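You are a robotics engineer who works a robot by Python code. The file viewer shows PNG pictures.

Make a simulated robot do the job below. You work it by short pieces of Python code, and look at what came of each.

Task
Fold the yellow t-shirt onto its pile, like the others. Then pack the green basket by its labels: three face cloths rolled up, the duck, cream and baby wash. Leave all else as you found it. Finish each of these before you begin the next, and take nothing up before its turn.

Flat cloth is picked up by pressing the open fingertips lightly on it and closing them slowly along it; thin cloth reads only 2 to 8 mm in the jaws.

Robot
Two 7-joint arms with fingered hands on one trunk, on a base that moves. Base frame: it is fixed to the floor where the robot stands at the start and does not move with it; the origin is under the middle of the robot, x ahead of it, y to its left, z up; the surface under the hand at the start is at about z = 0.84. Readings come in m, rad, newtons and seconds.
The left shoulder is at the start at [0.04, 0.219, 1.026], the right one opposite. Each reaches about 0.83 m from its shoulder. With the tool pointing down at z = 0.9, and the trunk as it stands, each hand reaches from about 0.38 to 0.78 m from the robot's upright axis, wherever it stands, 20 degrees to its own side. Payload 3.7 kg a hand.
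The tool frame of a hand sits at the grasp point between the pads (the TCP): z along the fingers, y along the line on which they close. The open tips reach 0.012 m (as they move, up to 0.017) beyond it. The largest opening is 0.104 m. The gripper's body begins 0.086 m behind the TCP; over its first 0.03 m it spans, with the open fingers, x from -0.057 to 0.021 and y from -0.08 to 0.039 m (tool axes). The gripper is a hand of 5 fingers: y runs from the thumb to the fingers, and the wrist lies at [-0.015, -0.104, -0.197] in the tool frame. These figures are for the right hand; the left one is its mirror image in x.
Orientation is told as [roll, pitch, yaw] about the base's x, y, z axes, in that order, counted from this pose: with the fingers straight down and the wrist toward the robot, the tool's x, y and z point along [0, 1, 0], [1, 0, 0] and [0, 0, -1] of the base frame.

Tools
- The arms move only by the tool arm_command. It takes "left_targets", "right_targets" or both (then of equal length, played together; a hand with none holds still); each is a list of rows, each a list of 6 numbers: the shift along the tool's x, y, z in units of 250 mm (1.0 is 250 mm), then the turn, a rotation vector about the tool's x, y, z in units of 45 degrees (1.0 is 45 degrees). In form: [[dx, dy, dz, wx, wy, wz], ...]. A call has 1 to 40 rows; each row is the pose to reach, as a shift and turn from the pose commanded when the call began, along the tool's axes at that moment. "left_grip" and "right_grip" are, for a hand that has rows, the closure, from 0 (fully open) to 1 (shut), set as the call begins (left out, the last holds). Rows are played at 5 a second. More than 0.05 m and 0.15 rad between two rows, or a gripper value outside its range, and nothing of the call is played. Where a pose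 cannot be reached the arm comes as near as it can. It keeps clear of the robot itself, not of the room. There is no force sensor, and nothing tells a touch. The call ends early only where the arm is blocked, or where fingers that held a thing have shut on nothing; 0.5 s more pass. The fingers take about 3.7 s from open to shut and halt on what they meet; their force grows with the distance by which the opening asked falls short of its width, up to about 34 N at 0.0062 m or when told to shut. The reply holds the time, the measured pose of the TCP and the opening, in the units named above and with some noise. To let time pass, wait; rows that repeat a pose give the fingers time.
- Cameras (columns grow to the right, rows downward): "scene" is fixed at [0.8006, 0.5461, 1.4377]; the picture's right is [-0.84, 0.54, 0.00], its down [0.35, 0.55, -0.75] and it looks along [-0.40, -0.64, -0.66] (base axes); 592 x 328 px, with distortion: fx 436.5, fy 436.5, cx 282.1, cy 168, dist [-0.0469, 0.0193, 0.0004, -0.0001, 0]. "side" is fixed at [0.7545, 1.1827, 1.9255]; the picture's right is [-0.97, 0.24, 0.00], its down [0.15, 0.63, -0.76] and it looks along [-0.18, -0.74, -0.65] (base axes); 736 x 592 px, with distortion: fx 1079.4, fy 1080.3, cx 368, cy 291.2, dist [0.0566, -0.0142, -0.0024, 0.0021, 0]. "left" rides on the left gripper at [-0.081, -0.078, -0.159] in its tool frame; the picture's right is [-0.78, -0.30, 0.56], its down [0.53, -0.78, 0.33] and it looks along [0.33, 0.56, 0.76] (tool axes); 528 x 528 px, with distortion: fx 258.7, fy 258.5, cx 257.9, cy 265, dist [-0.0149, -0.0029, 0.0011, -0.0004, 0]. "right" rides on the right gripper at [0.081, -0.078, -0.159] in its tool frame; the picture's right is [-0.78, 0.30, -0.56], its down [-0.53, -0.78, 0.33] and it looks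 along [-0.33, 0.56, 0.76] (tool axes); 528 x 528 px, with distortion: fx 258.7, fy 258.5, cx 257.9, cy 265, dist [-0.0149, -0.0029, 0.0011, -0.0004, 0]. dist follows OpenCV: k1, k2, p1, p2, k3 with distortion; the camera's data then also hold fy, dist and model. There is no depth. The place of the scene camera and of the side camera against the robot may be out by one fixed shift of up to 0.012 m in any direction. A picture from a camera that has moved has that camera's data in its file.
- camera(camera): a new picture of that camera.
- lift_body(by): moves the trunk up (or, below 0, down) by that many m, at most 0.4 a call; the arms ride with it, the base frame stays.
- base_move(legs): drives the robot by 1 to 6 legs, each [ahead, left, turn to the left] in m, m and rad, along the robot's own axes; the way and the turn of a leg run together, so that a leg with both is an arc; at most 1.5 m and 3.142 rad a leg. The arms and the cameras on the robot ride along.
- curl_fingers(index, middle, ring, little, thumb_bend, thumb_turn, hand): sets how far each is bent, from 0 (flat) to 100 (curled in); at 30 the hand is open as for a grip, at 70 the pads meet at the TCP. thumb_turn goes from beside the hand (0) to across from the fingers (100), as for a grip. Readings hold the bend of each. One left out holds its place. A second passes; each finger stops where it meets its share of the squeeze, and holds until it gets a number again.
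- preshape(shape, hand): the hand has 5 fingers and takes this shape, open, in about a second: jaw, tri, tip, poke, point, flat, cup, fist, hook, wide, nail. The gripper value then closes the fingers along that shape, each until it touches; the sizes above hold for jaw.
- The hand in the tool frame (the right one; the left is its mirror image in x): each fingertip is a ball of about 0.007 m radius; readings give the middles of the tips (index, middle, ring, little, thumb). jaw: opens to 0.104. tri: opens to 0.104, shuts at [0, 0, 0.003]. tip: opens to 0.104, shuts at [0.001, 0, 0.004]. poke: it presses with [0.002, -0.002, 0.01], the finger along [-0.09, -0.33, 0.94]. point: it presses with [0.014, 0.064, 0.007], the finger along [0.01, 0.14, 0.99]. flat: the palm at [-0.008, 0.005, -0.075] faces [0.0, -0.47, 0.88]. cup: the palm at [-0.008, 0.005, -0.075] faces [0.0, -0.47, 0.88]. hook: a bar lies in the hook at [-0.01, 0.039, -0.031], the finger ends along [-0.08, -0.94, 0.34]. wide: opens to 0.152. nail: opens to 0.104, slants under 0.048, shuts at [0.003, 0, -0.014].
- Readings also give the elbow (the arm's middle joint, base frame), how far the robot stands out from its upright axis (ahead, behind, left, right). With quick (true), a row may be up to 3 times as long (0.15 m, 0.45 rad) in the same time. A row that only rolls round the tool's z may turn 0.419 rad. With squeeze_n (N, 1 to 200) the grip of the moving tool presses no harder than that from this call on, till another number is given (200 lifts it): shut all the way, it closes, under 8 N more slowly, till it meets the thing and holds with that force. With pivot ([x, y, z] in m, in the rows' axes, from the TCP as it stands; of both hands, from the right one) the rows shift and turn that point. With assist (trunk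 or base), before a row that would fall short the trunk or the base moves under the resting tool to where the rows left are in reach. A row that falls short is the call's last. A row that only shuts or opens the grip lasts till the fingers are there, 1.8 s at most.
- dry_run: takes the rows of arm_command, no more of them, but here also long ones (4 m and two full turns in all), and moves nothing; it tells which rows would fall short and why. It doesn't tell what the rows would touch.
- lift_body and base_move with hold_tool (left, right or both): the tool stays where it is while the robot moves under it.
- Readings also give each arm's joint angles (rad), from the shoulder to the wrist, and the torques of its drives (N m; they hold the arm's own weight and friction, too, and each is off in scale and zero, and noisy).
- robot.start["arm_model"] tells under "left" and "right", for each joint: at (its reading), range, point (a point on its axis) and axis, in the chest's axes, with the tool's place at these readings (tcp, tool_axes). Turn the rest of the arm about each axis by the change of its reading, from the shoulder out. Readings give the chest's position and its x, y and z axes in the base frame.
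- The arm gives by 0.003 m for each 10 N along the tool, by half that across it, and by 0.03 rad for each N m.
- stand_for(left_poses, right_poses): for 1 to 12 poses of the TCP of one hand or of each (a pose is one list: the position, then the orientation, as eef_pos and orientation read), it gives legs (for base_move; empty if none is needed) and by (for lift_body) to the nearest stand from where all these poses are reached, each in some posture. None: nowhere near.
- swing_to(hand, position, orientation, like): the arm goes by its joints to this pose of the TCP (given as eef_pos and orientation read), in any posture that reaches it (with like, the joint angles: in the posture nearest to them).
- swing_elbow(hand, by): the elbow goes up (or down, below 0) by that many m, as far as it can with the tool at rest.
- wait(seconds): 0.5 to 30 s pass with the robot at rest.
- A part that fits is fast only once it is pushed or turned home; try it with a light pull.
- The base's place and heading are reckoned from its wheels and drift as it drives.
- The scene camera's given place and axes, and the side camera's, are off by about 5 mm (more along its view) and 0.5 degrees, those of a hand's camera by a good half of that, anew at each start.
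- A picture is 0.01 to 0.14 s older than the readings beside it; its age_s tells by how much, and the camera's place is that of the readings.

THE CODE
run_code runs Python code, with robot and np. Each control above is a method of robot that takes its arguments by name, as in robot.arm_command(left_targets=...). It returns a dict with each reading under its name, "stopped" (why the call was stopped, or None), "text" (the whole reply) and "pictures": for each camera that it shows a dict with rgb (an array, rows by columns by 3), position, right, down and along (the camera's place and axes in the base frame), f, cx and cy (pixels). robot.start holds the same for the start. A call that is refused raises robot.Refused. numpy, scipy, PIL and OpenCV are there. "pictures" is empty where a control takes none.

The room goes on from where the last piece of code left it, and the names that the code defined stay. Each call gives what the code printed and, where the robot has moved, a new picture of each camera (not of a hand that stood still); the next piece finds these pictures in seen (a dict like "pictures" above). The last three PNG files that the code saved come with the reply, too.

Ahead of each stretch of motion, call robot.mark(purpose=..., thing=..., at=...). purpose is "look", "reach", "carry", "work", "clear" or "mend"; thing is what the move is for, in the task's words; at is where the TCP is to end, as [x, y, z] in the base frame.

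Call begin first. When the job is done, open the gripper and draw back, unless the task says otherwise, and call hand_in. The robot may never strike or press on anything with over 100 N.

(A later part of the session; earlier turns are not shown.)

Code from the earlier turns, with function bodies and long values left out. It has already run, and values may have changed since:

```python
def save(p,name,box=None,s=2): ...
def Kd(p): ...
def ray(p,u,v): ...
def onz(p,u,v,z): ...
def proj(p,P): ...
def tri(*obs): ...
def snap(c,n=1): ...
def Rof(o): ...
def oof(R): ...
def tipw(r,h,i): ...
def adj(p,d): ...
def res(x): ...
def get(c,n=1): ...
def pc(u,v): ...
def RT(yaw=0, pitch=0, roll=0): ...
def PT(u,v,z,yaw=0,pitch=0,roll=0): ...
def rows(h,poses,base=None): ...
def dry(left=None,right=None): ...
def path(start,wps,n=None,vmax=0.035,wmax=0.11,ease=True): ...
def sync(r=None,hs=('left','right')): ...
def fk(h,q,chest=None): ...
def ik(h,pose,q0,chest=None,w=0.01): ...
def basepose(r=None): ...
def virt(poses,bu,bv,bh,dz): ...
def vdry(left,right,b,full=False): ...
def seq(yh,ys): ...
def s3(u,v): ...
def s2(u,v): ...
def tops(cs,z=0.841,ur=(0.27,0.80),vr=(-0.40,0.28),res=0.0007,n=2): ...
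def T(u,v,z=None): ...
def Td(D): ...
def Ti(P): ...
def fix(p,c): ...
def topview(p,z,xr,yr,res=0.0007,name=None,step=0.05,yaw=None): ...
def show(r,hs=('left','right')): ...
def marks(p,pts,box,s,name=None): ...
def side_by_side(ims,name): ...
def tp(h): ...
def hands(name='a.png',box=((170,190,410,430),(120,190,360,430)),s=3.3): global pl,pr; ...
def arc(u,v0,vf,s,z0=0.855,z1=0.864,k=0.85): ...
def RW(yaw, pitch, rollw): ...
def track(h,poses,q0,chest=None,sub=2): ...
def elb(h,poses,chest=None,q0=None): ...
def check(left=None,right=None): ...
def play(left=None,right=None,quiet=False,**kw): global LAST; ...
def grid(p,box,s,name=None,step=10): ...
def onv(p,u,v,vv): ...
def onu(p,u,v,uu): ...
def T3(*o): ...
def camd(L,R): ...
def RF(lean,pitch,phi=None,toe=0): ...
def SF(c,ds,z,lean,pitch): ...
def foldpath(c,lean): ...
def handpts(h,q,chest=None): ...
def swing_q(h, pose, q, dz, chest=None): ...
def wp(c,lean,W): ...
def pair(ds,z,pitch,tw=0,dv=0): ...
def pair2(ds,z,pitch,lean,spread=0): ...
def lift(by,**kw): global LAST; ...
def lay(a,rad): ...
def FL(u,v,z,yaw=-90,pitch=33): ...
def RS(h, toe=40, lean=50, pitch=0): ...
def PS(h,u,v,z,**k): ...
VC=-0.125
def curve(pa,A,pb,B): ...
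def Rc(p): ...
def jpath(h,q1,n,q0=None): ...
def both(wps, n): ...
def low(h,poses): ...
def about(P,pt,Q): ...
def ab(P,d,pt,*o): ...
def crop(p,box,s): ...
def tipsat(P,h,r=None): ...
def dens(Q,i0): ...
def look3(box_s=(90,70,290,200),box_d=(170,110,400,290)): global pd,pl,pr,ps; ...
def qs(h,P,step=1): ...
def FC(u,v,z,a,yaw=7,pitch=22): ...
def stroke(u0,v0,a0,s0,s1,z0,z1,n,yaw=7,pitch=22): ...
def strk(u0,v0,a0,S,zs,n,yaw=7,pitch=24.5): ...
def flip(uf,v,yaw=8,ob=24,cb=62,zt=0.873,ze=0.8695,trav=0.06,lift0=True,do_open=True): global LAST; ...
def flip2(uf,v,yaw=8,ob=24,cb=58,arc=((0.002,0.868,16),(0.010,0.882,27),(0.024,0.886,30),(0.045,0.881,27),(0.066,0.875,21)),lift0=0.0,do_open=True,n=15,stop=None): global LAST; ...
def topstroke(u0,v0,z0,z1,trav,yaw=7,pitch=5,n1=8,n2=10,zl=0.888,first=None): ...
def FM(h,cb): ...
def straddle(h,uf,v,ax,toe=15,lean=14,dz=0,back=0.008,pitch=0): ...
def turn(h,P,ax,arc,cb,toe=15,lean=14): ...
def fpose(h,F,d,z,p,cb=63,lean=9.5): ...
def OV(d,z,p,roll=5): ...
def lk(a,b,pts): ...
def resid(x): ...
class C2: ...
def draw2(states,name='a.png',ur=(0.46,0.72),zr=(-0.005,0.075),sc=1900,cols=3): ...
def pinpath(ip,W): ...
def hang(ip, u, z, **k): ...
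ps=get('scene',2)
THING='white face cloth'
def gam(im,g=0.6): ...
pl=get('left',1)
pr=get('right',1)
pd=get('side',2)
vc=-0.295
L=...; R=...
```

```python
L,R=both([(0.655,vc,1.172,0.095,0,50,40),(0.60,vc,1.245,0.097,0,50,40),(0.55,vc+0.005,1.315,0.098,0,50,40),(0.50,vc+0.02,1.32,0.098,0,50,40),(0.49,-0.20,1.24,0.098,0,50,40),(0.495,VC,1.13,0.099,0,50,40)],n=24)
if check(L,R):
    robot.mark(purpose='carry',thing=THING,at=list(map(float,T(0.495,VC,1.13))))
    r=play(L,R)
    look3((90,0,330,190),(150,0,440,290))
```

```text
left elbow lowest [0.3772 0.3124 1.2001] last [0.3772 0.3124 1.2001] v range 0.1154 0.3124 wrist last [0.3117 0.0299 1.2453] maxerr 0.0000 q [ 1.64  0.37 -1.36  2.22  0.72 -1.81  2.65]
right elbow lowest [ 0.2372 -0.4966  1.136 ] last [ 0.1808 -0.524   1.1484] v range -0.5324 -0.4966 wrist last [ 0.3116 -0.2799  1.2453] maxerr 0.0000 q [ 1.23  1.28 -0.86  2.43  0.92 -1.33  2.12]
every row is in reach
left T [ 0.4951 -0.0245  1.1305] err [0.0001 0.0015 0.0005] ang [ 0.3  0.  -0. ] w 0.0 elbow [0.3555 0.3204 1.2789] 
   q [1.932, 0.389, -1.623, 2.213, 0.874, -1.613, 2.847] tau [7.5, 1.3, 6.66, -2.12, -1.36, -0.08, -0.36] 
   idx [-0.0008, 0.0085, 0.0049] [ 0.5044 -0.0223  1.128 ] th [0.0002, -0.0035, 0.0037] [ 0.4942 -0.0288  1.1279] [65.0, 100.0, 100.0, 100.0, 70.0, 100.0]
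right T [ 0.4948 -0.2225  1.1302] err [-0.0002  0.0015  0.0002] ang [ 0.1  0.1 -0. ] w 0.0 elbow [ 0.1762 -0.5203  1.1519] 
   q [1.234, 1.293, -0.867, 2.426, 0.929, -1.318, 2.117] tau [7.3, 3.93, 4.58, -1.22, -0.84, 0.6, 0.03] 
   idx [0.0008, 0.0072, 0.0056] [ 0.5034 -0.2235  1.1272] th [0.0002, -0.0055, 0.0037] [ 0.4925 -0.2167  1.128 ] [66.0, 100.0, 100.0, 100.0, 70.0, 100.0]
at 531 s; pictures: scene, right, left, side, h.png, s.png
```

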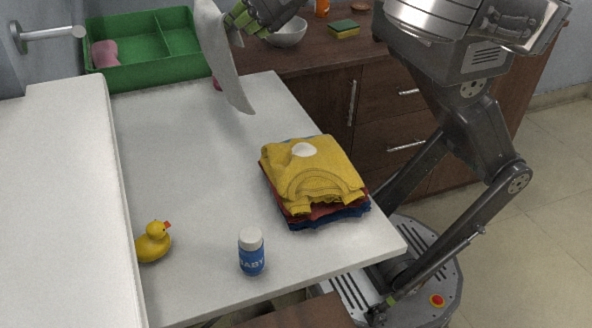

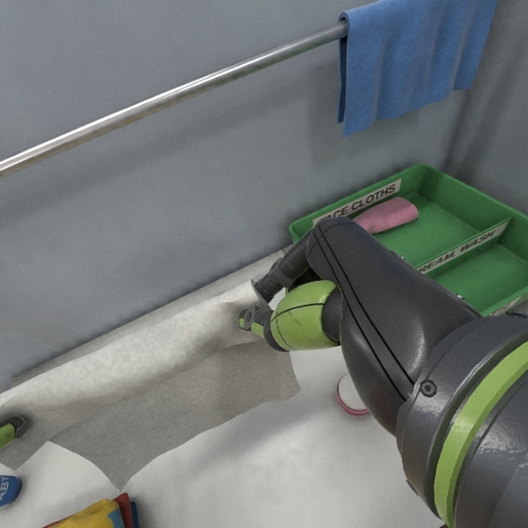

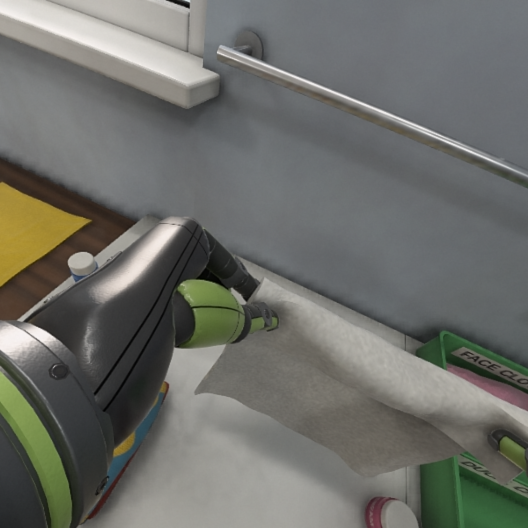

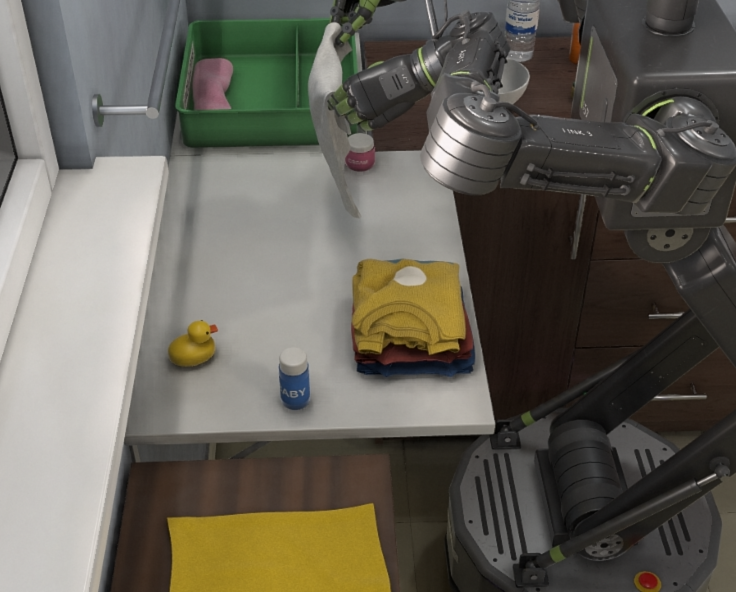

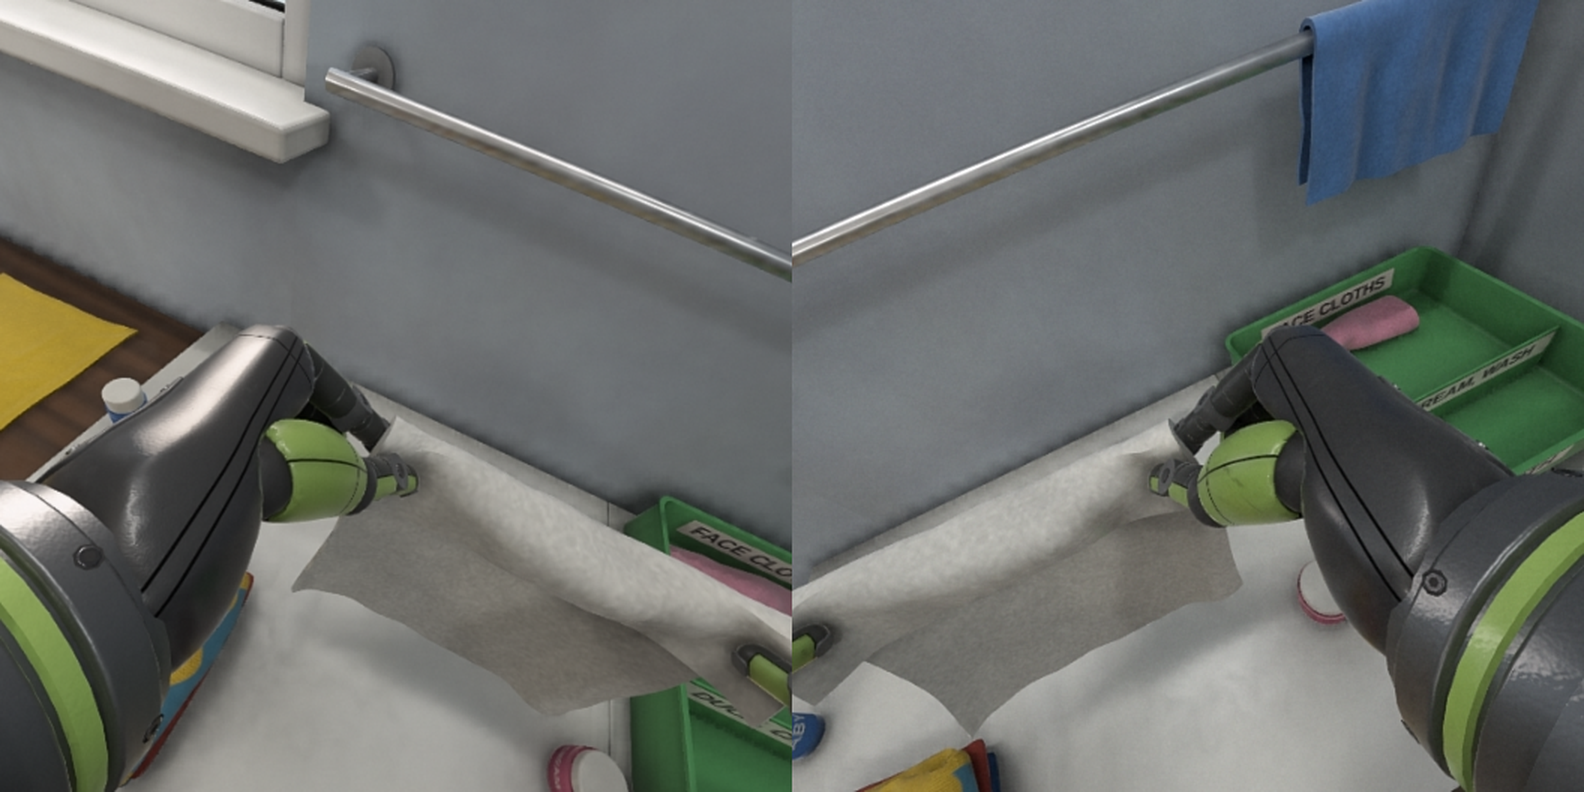

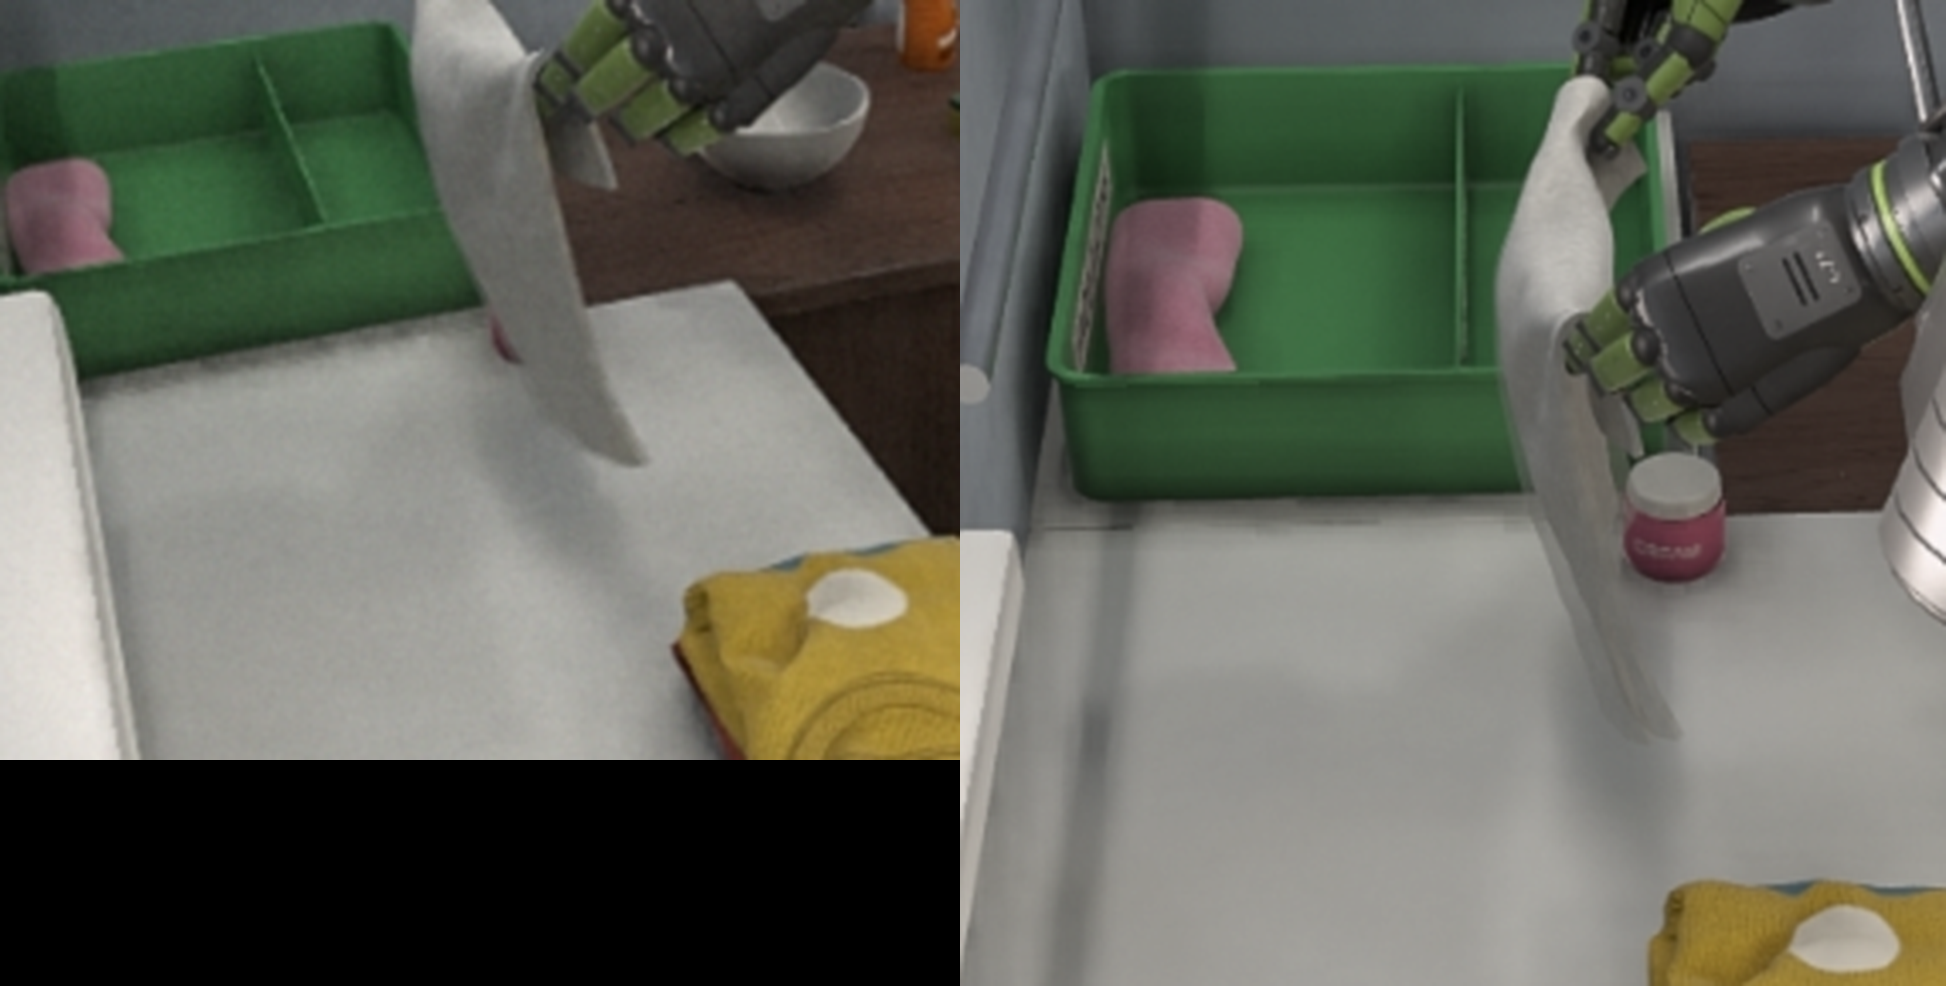

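```python
print('tail L',T3((pl,195,393),(pr,121,491),(ps,251.5,114.5)),'tail R',T3((pl,367,477),(pr,300,390)))
side_by_side([gam(grid(pl,(200,250,528,500),3),0.8)],'a.png'); side_by_side([gam(grid(pr,(0,260,328,510),3),0.8)],'b.png')
side_by_side([gam(grid(ps,(180,0,290,130),6),0.8),gam(grid(pd,(290,0,400,230),4),0.8)],'c.png')
```

```text
tail L (array([0.4712, 0.0066, 0.9489]), [0.0026, 0.0029, 0.0053]) tail R (array([ 0.4812, -0.2291,  0.9254]), [0.0023, 0.0023])
at 531 s; pictures: a.png, b.png, c.png
```

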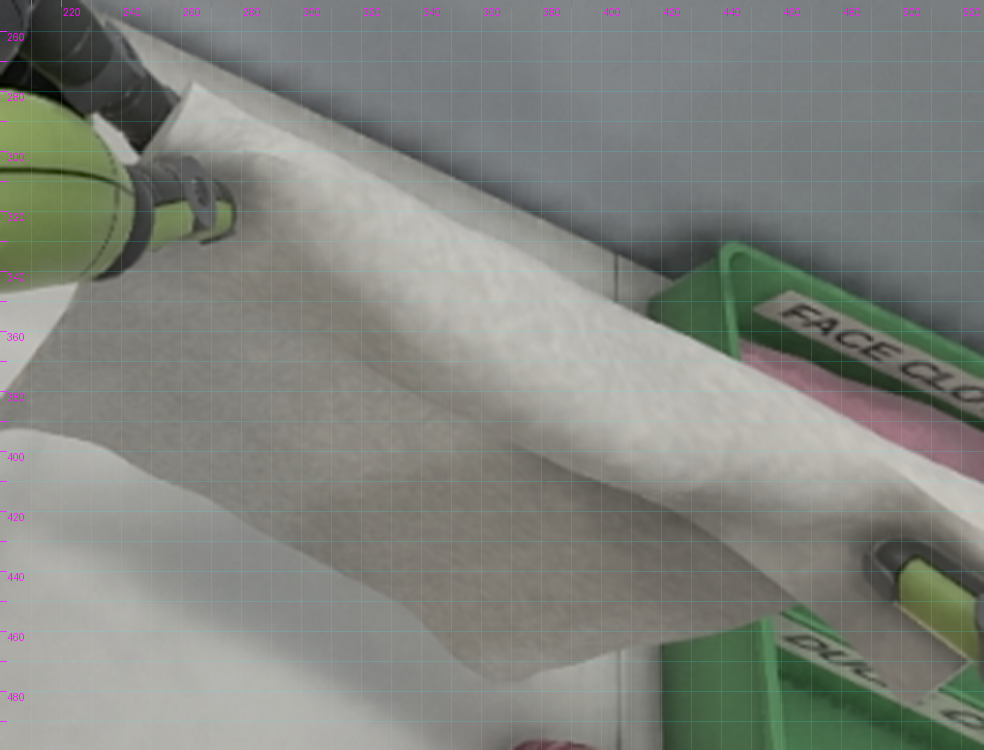

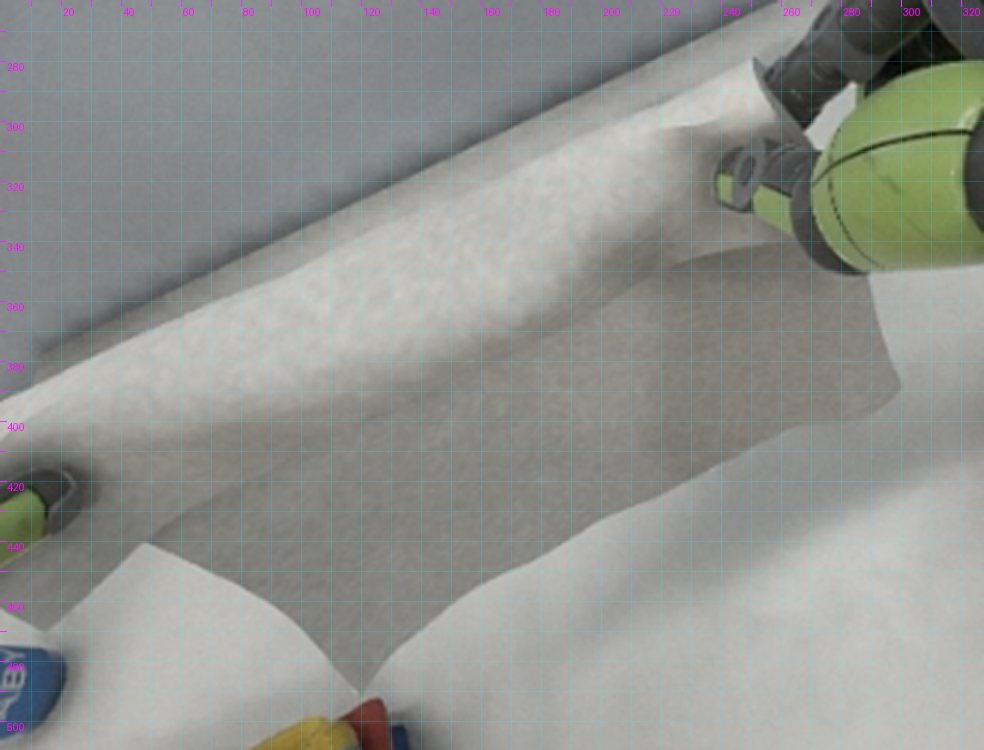

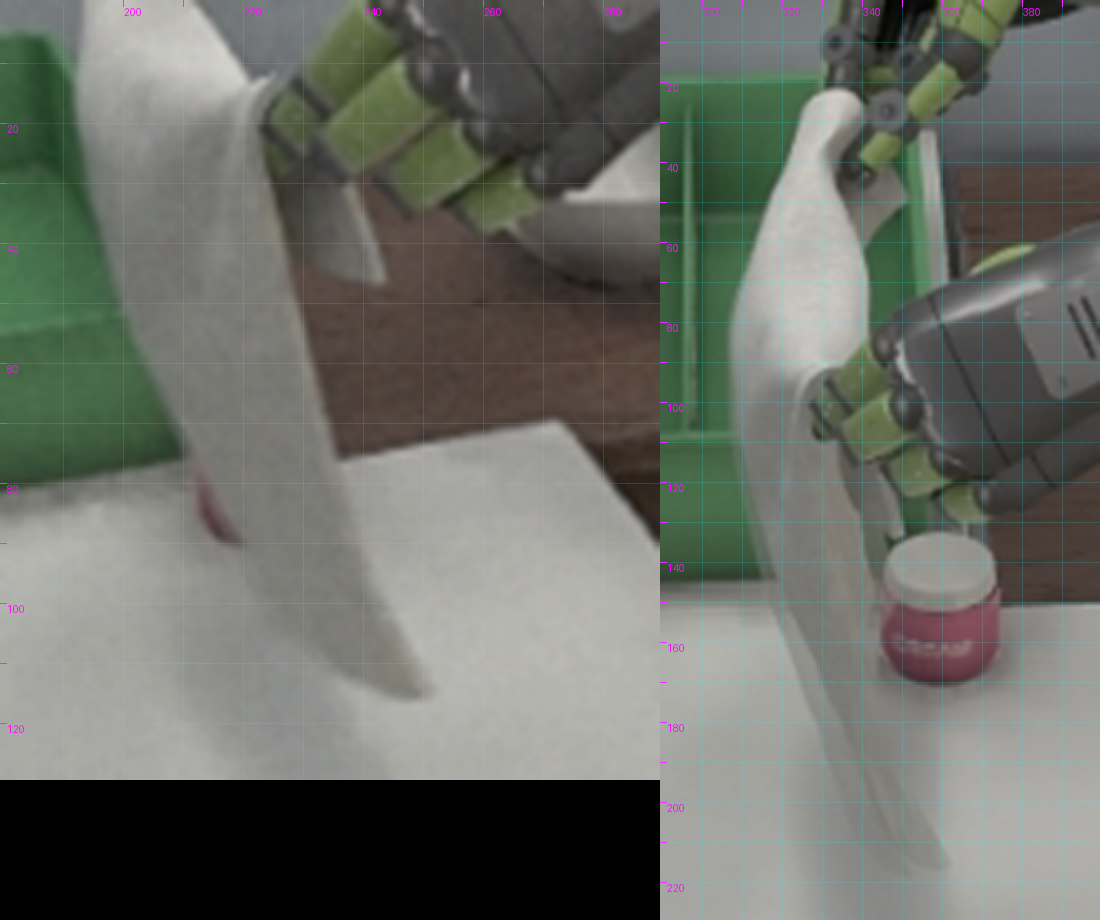

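```python
print('flap L',T3((pr,15,470),(ps,243.5,46.5)),'flap R',T3((pl,505,484),(pd,351,50)))
L,R=both([(0.505,VC,1.07,0.10,0,50,40),(0.525,VC,1.025,0.1005,0,50,40),(0.578,VC,0.97,0.1005,0,49,40),(0.63,VC,0.923,0.1005,0,47,40),(0.665,VC,0.897,0.1005,0,44,40)],n=16)
if check(L,R):
    robot.mark(purpose='work',thing=THING,at=list(map(float,T(0.665,VC,0.897))))
    r=play(L,R)
    look3((110,60,310,190),(190,110,420,290))
```

```text
flap L (array([ 4.8300e-01, -2.0000e-04,  1.0926e+00]), [0.0011, 0.0011]) flap R (array([ 0.4752, -0.239 ,  1.0966]), [0.0005, 0.0005])
left elbow lowest [0.387  0.268  1.1498] last [0.387  0.268  1.1498] v range 0.268 0.317 wrist last [0.49   0.0215 1.0284] maxerr 0.0000 q [ 1.52  0.22 -1.98  1.46  0.48 -1.04  2.76]
right elbow lowest [ 0.2601 -0.4522  1.0527] last [ 0.2601 -0.4522  1.0527] v range -0.5252 -0.4522 wrist last [ 0.4899 -0.2715  1.0284] maxerr 0.0000 q [ 0.96  0.87 -1.18  1.66  0.41 -0.84  2.02]
every row is in reach
left T [ 0.6651 -0.0234  0.8974] err [0.0001 0.0011 0.0004] ang [0.1 0.1 0.1] w 0.0 elbow [0.3743 0.2873 1.094 ] 
   q [1.318, 0.278, -1.682, 1.477, 0.354, -1.143, 2.532] tau [10.82, 0.4, 7.45, 1.15, -1.19, -0.02, -0.29] 
   idx [-0.0016, 0.0109, 0.0064] [ 0.6771 -0.0207  0.8939] th [0.0001, -0.0027, 0.0035] [ 0.6646 -0.027   0.8948] [63.0, 100.0, 100.0, 100.0, 70.0, 100.0]
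right T [ 0.6647 -0.2247  0.8973] err [-0.0003  0.0008  0.0003] ang [ 0.1  0.1 -0. ] w 0.0 elbow [ 0.2573 -0.4512  1.054 ] 
   q [0.955, 0.876, -1.171, 1.674, 0.417, -0.846, 2.021] tau [13.02, 3.97, 6.0, 1.63, -0.63, 0.55, -0.01] 
   idx [0.0008, 0.0072, 0.0056] [ 0.673  -0.226   0.8938] th [0.0002, -0.0055, 0.0037] [ 0.6622 -0.2191  0.8948] [66.0, 100.0, 100.0, 100.0, 70.0, 100.0]
at 535 s; pictures: scene, right, left, side, h.png, s.png
```

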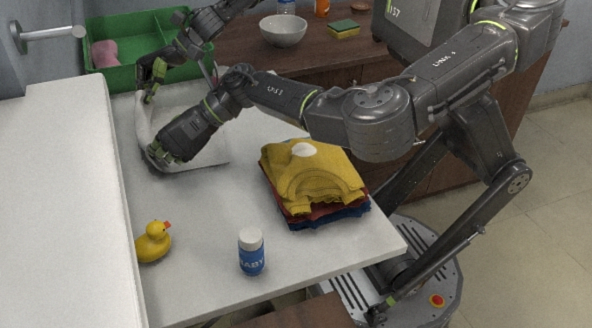

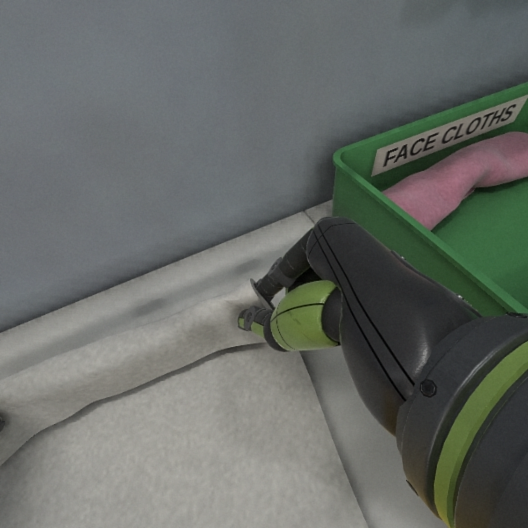

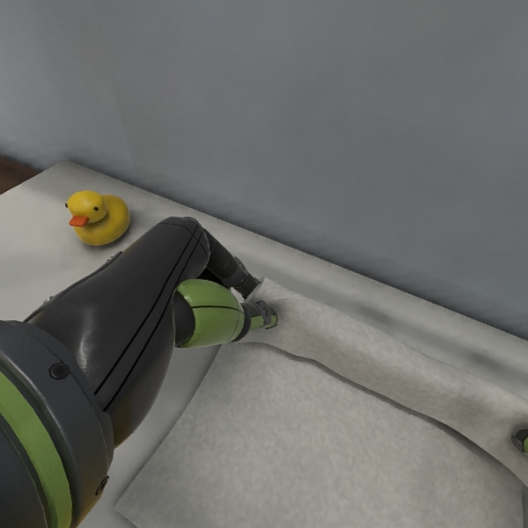

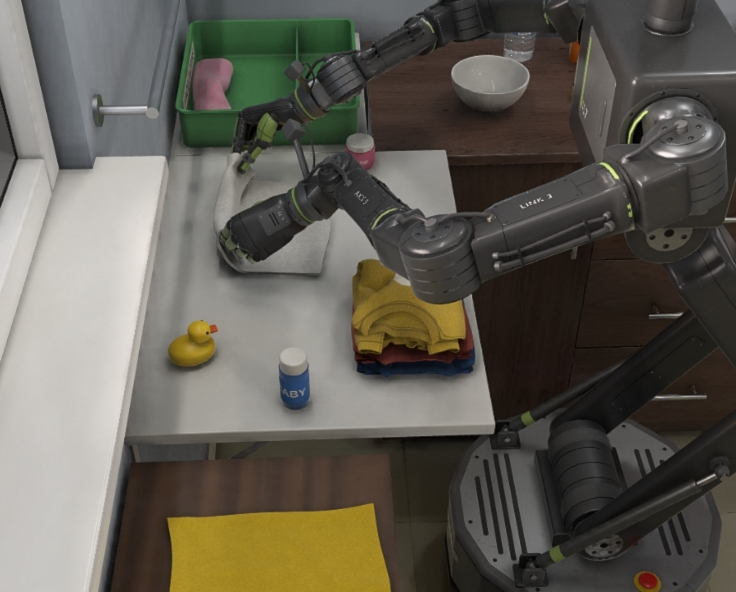

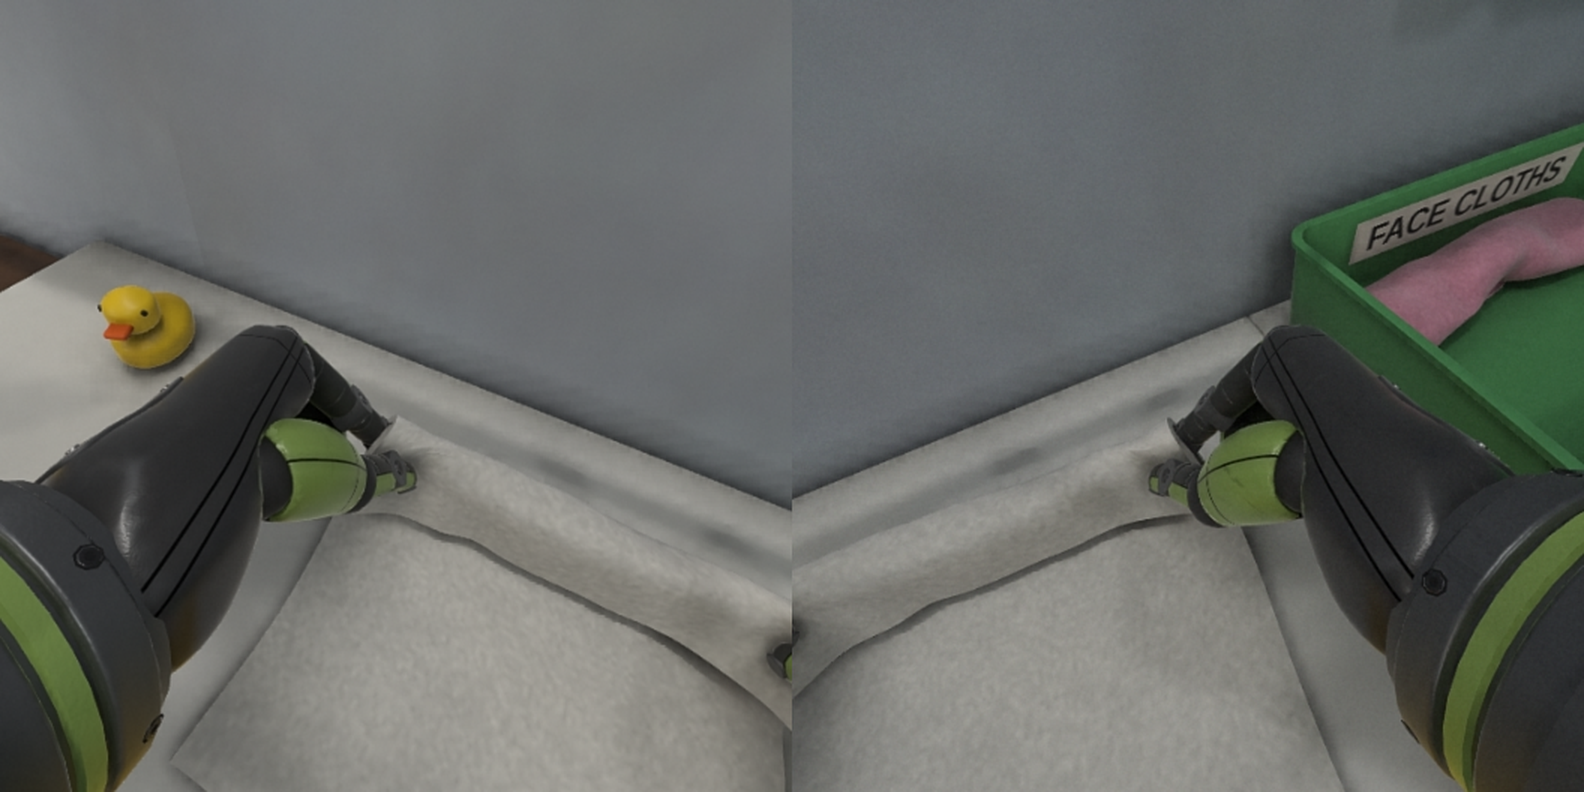

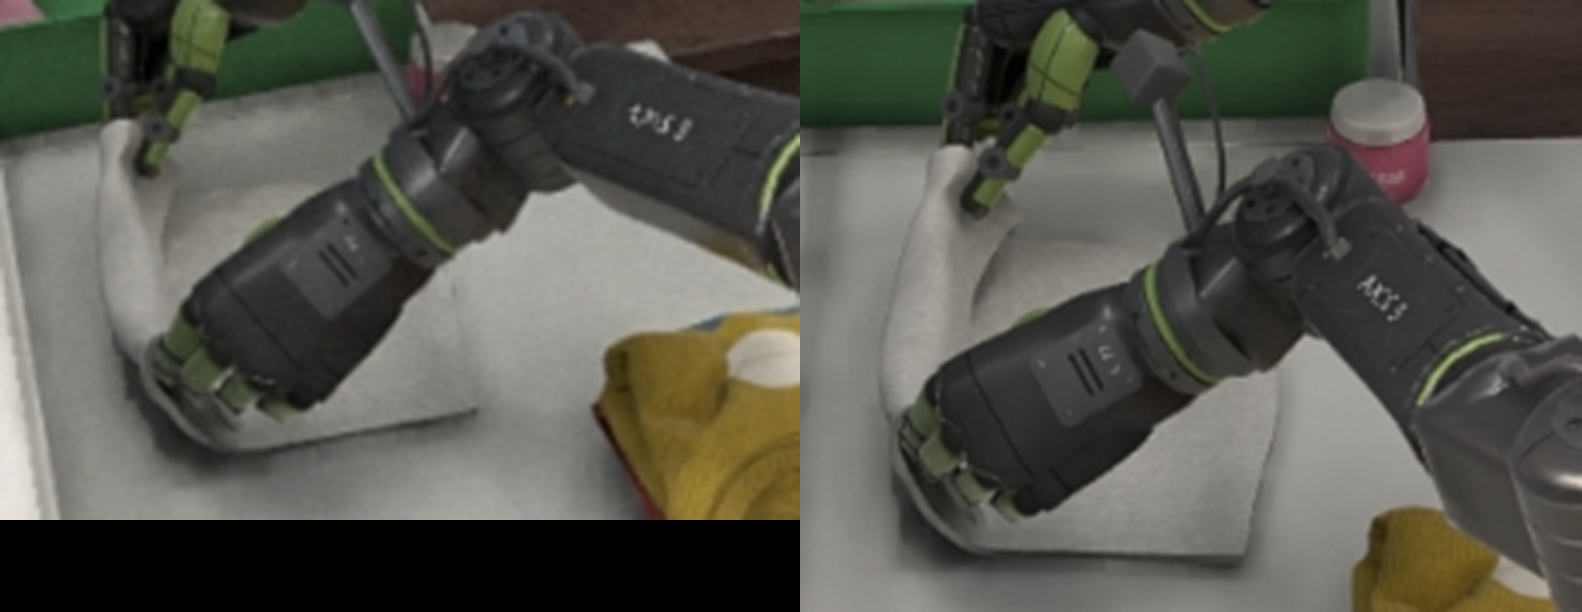

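```python
ps=get('scene',6); pd=get('side',6); pl=get('left',3); pr=get('right',3)
side_by_side([gam(grid(ps,(125,80,195,185),8),0.9),gam(grid(pd,(205,140,285,285),7),0.9)],'c.png')
side_by_side([gam(grid(pl,(200,250,528,520),3),0.9)],'a.png'); side_by_side([gam(grid(pr,(0,260,328,520),3),0.9)],'b.png')
for z in (0.846,0.855,0.865): print(z,Ti(onz(pl,370,388,z)),Ti(onz(pl,300,355,z)),Ti(onz(pl,440,422,z)),Ti(onz(pr,140,385,z)),Ti(onz(pr,215,352,z)),Ti(onz(pr,60,420,z)))
print('tail',Ti(onz(pl,115,508,0.843)),Ti(onz(pd,321,272,0.843)))
```

```text
0.846 [ 0.6705 -0.1284  0.846 ] [ 0.6715 -0.0645  0.846 ] [ 0.6685 -0.1882  0.846 ] [ 0.6707 -0.1108  0.846 ] [ 0.6698 -0.1798  0.846 ] [ 0.6714 -0.0413  0.846 ]
0.855 [ 0.6665 -0.1245  0.855 ] [ 0.6675 -0.0632  0.855 ] [ 0.6647 -0.1819  0.855 ] [ 0.6665 -0.115   0.855 ] [ 0.6657 -0.1812  0.855 ] [ 0.6673 -0.0483  0.855 ]
0.865 [ 0.6621 -0.1202  0.865 ] [ 0.6631 -0.0618  0.865 ] [ 0.6604 -0.1748  0.865 ] [ 0.6619 -0.1196  0.865 ] [ 0.6612 -0.1827  0.865 ] [ 0.6627 -0.0561  0.865 ]
tail [0.5314 0.013  0.843 ] [0.5309 0.0034 0.843 ]
at 535 s; pictures: c.png, a.png, b.png
```

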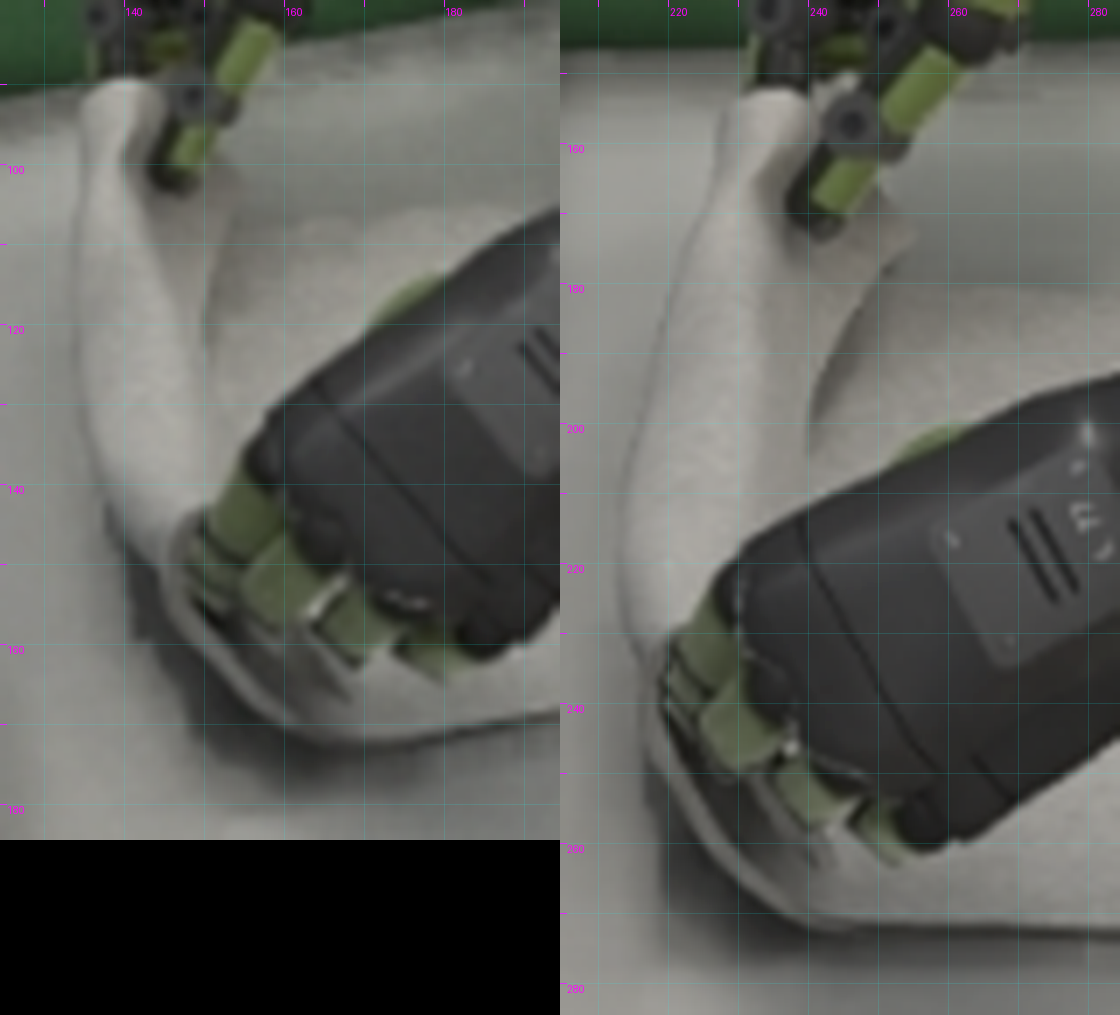

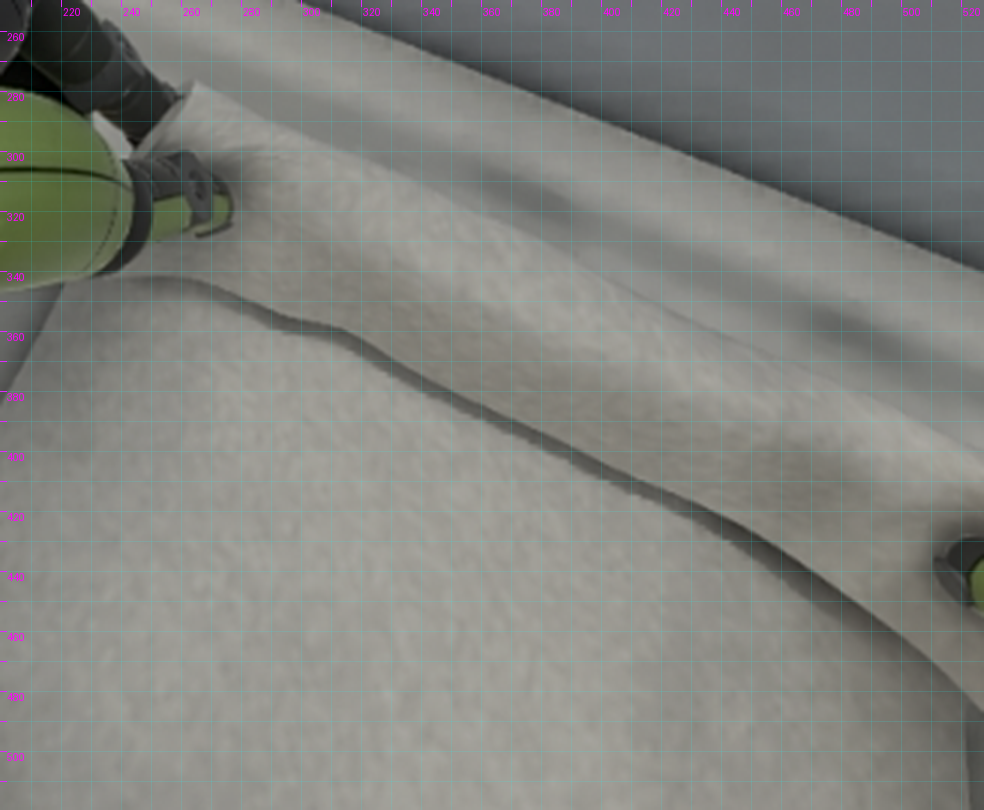

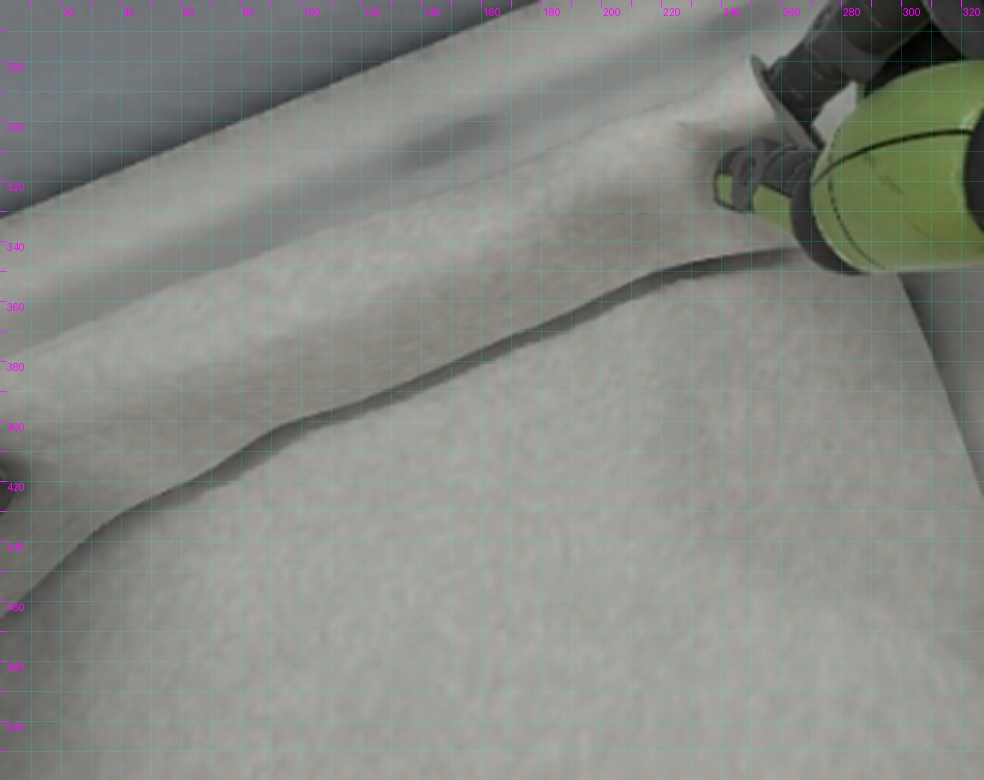

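```python
HP=np.array([[-0.058,0.04,-0.05],[-0.05,0.02,-0.025],[-0.035,0.02,-0.018],[-0.057,-0.03,-0.10],[-0.057,-0.08,-0.116],[-0.015,-0.104,-0.197]])
for (u,z,p,le,to) in [(0.655,0.893,20,38,32),(0.645,0.880,22,34,30),(0.631,0.861,14,32,30),(0.631,0.861,22,30,30),(0.652,0.857,9,36,40)]:
    P,Q=PS('right',u,VC-0.1,z,pitch=p,lean=le,toe=to)
    print((u,z,p,le,to)); print(Ti(P+HP@Q.T).round(3).tolist(), 'y',Td(Q[:,1]),'z',Td(Q[:,2]))
```

```text
(0.655, 0.893, 20, 38, 32)
[[0.648, -0.311, 0.894], [0.647, -0.282, 0.878], [0.654, -0.268, 0.885], [0.563, -0.299, 0.906], [0.514, -0.281, 0.902], [0.456, -0.283, 0.976]] y [ 0.7969 -0.5299  0.29  ] z [ 0.5761  0.5221 -0.6289]
(0.645, 0.88, 22, 34, 30)
[[0.638, -0.311, 0.887], [0.638, -0.283, 0.869], [0.645, -0.269, 0.875], [0.554, -0.299, 0.898], [0.505, -0.282, 0.893], [0.447, -0.279, 0.967]] y [ 0.803  -0.5     0.3244] z [ 0.5698  0.4843 -0.6639]
(0.631, 0.861, 14, 32, 30)
[[0.625, -0.31, 0.872], [0.622, -0.283, 0.853], [0.63, -0.269, 0.857], [0.543, -0.298, 0.895], [0.494, -0.28, 0.897], [0.448, -0.274, 0.979]] y [ 0.8403 -0.5     0.2095] z [ 0.4623  0.4589 -0.7588]
(0.631, 0.861, 22, 30, 30)
[[0.623, -0.31, 0.873], [0.622, -0.283, 0.854], [0.63, -0.269, 0.858], [0.539, -0.296, 0.886], [0.49, -0.278, 0.882], [0.435, -0.27, 0.958]] y [ 0.803  -0.5     0.3244] z [ 0.5562  0.433  -0.7093]
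(0.652, 0.857, 9, 36, 40)
[[0.633, -0.309, 0.86], [0.634, -0.28, 0.845], [0.643, -0.268, 0.85], [0.555, -0.286, 0.89], [0.509, -0.261, 0.896], [0.468, -0.256, 0.98]] y [ 0.7566 -0.6428  0.1198] z [ 0.4997  0.4503 -0.74  ]
at 535 s; pictures: none, as the robot has not moved
```

```python
L,R=both([(0.655,VC,0.894,0.100,16,39,35),(0.645,VC,0.880,0.100,21,35,31),(0.631,VC,0.863,0.100,16,32,30)],n=12)
if check(L,R):
    r=play(L,R)
    look3((110,60,310,190),(190,110,420,290))
```

```text
left elbow lowest [0.3675 0.2909 1.0734] last [0.3693 0.289  1.0774] v range 0.2847 0.291 wrist last [0.4438 0.0242 0.975 ] maxerr 0.0001 q [ 1.27  0.29 -1.83  1.57  0.07 -1.18  2.54]
right elbow lowest [ 0.2257 -0.4611  1.0242] last [ 0.2289 -0.4651  1.0342] v range -0.4651 -0.4535 wrist last [ 0.4437 -0.2742  0.975 ] maxerr 0.0000 q [ 0.8   0.93 -1.19  1.76  0.02 -0.74  2.07]
every row is in reach
left T [ 0.631  -0.0233  0.8629] err [-0.      0.0017 -0.0001] ang [-0.1 -0.   0.3] w 0.0 elbow [0.3694 0.2916 1.08  ] 
   q [1.283, 0.29, -1.847, 1.58, 0.082, -1.192, 2.555] tau [10.13, -0.35, 7.13, 1.59, -1.19, -0.21, -0.36] 
   idx [-0.0016, 0.0109, 0.0064] [ 0.6436 -0.0219  0.8618] th [0.0001, -0.0027, 0.0035] [ 0.6304 -0.0261  0.8596] [63.0, 100.0, 100.0, 100.0, 70.0, 100.0]
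right T [ 0.6307 -0.2236  0.864 ] err [-0.0003  0.0014  0.001 ] ang [ 0.1 -0.3 -0.2] w 0.0 elbow [ 0.2262 -0.4637  1.0361] 
   q [0.796, 0.935, -1.192, 1.77, 0.014, -0.738, 2.086] tau [9.97, 5.95, 4.99, 2.25, -0.53, 0.26, -0.02] 
   idx [0.0005, 0.0088, 0.0051] [ 0.6407 -0.2253  0.8627] th [0.0016, -0.0058, 0.0031] [ 0.6278 -0.2181  0.8613] [66.0, 100.0, 100.0, 100.0, 70.0, 100.0]
at 538 s; pictures: scene, right, left, side, h.png, s.png
```

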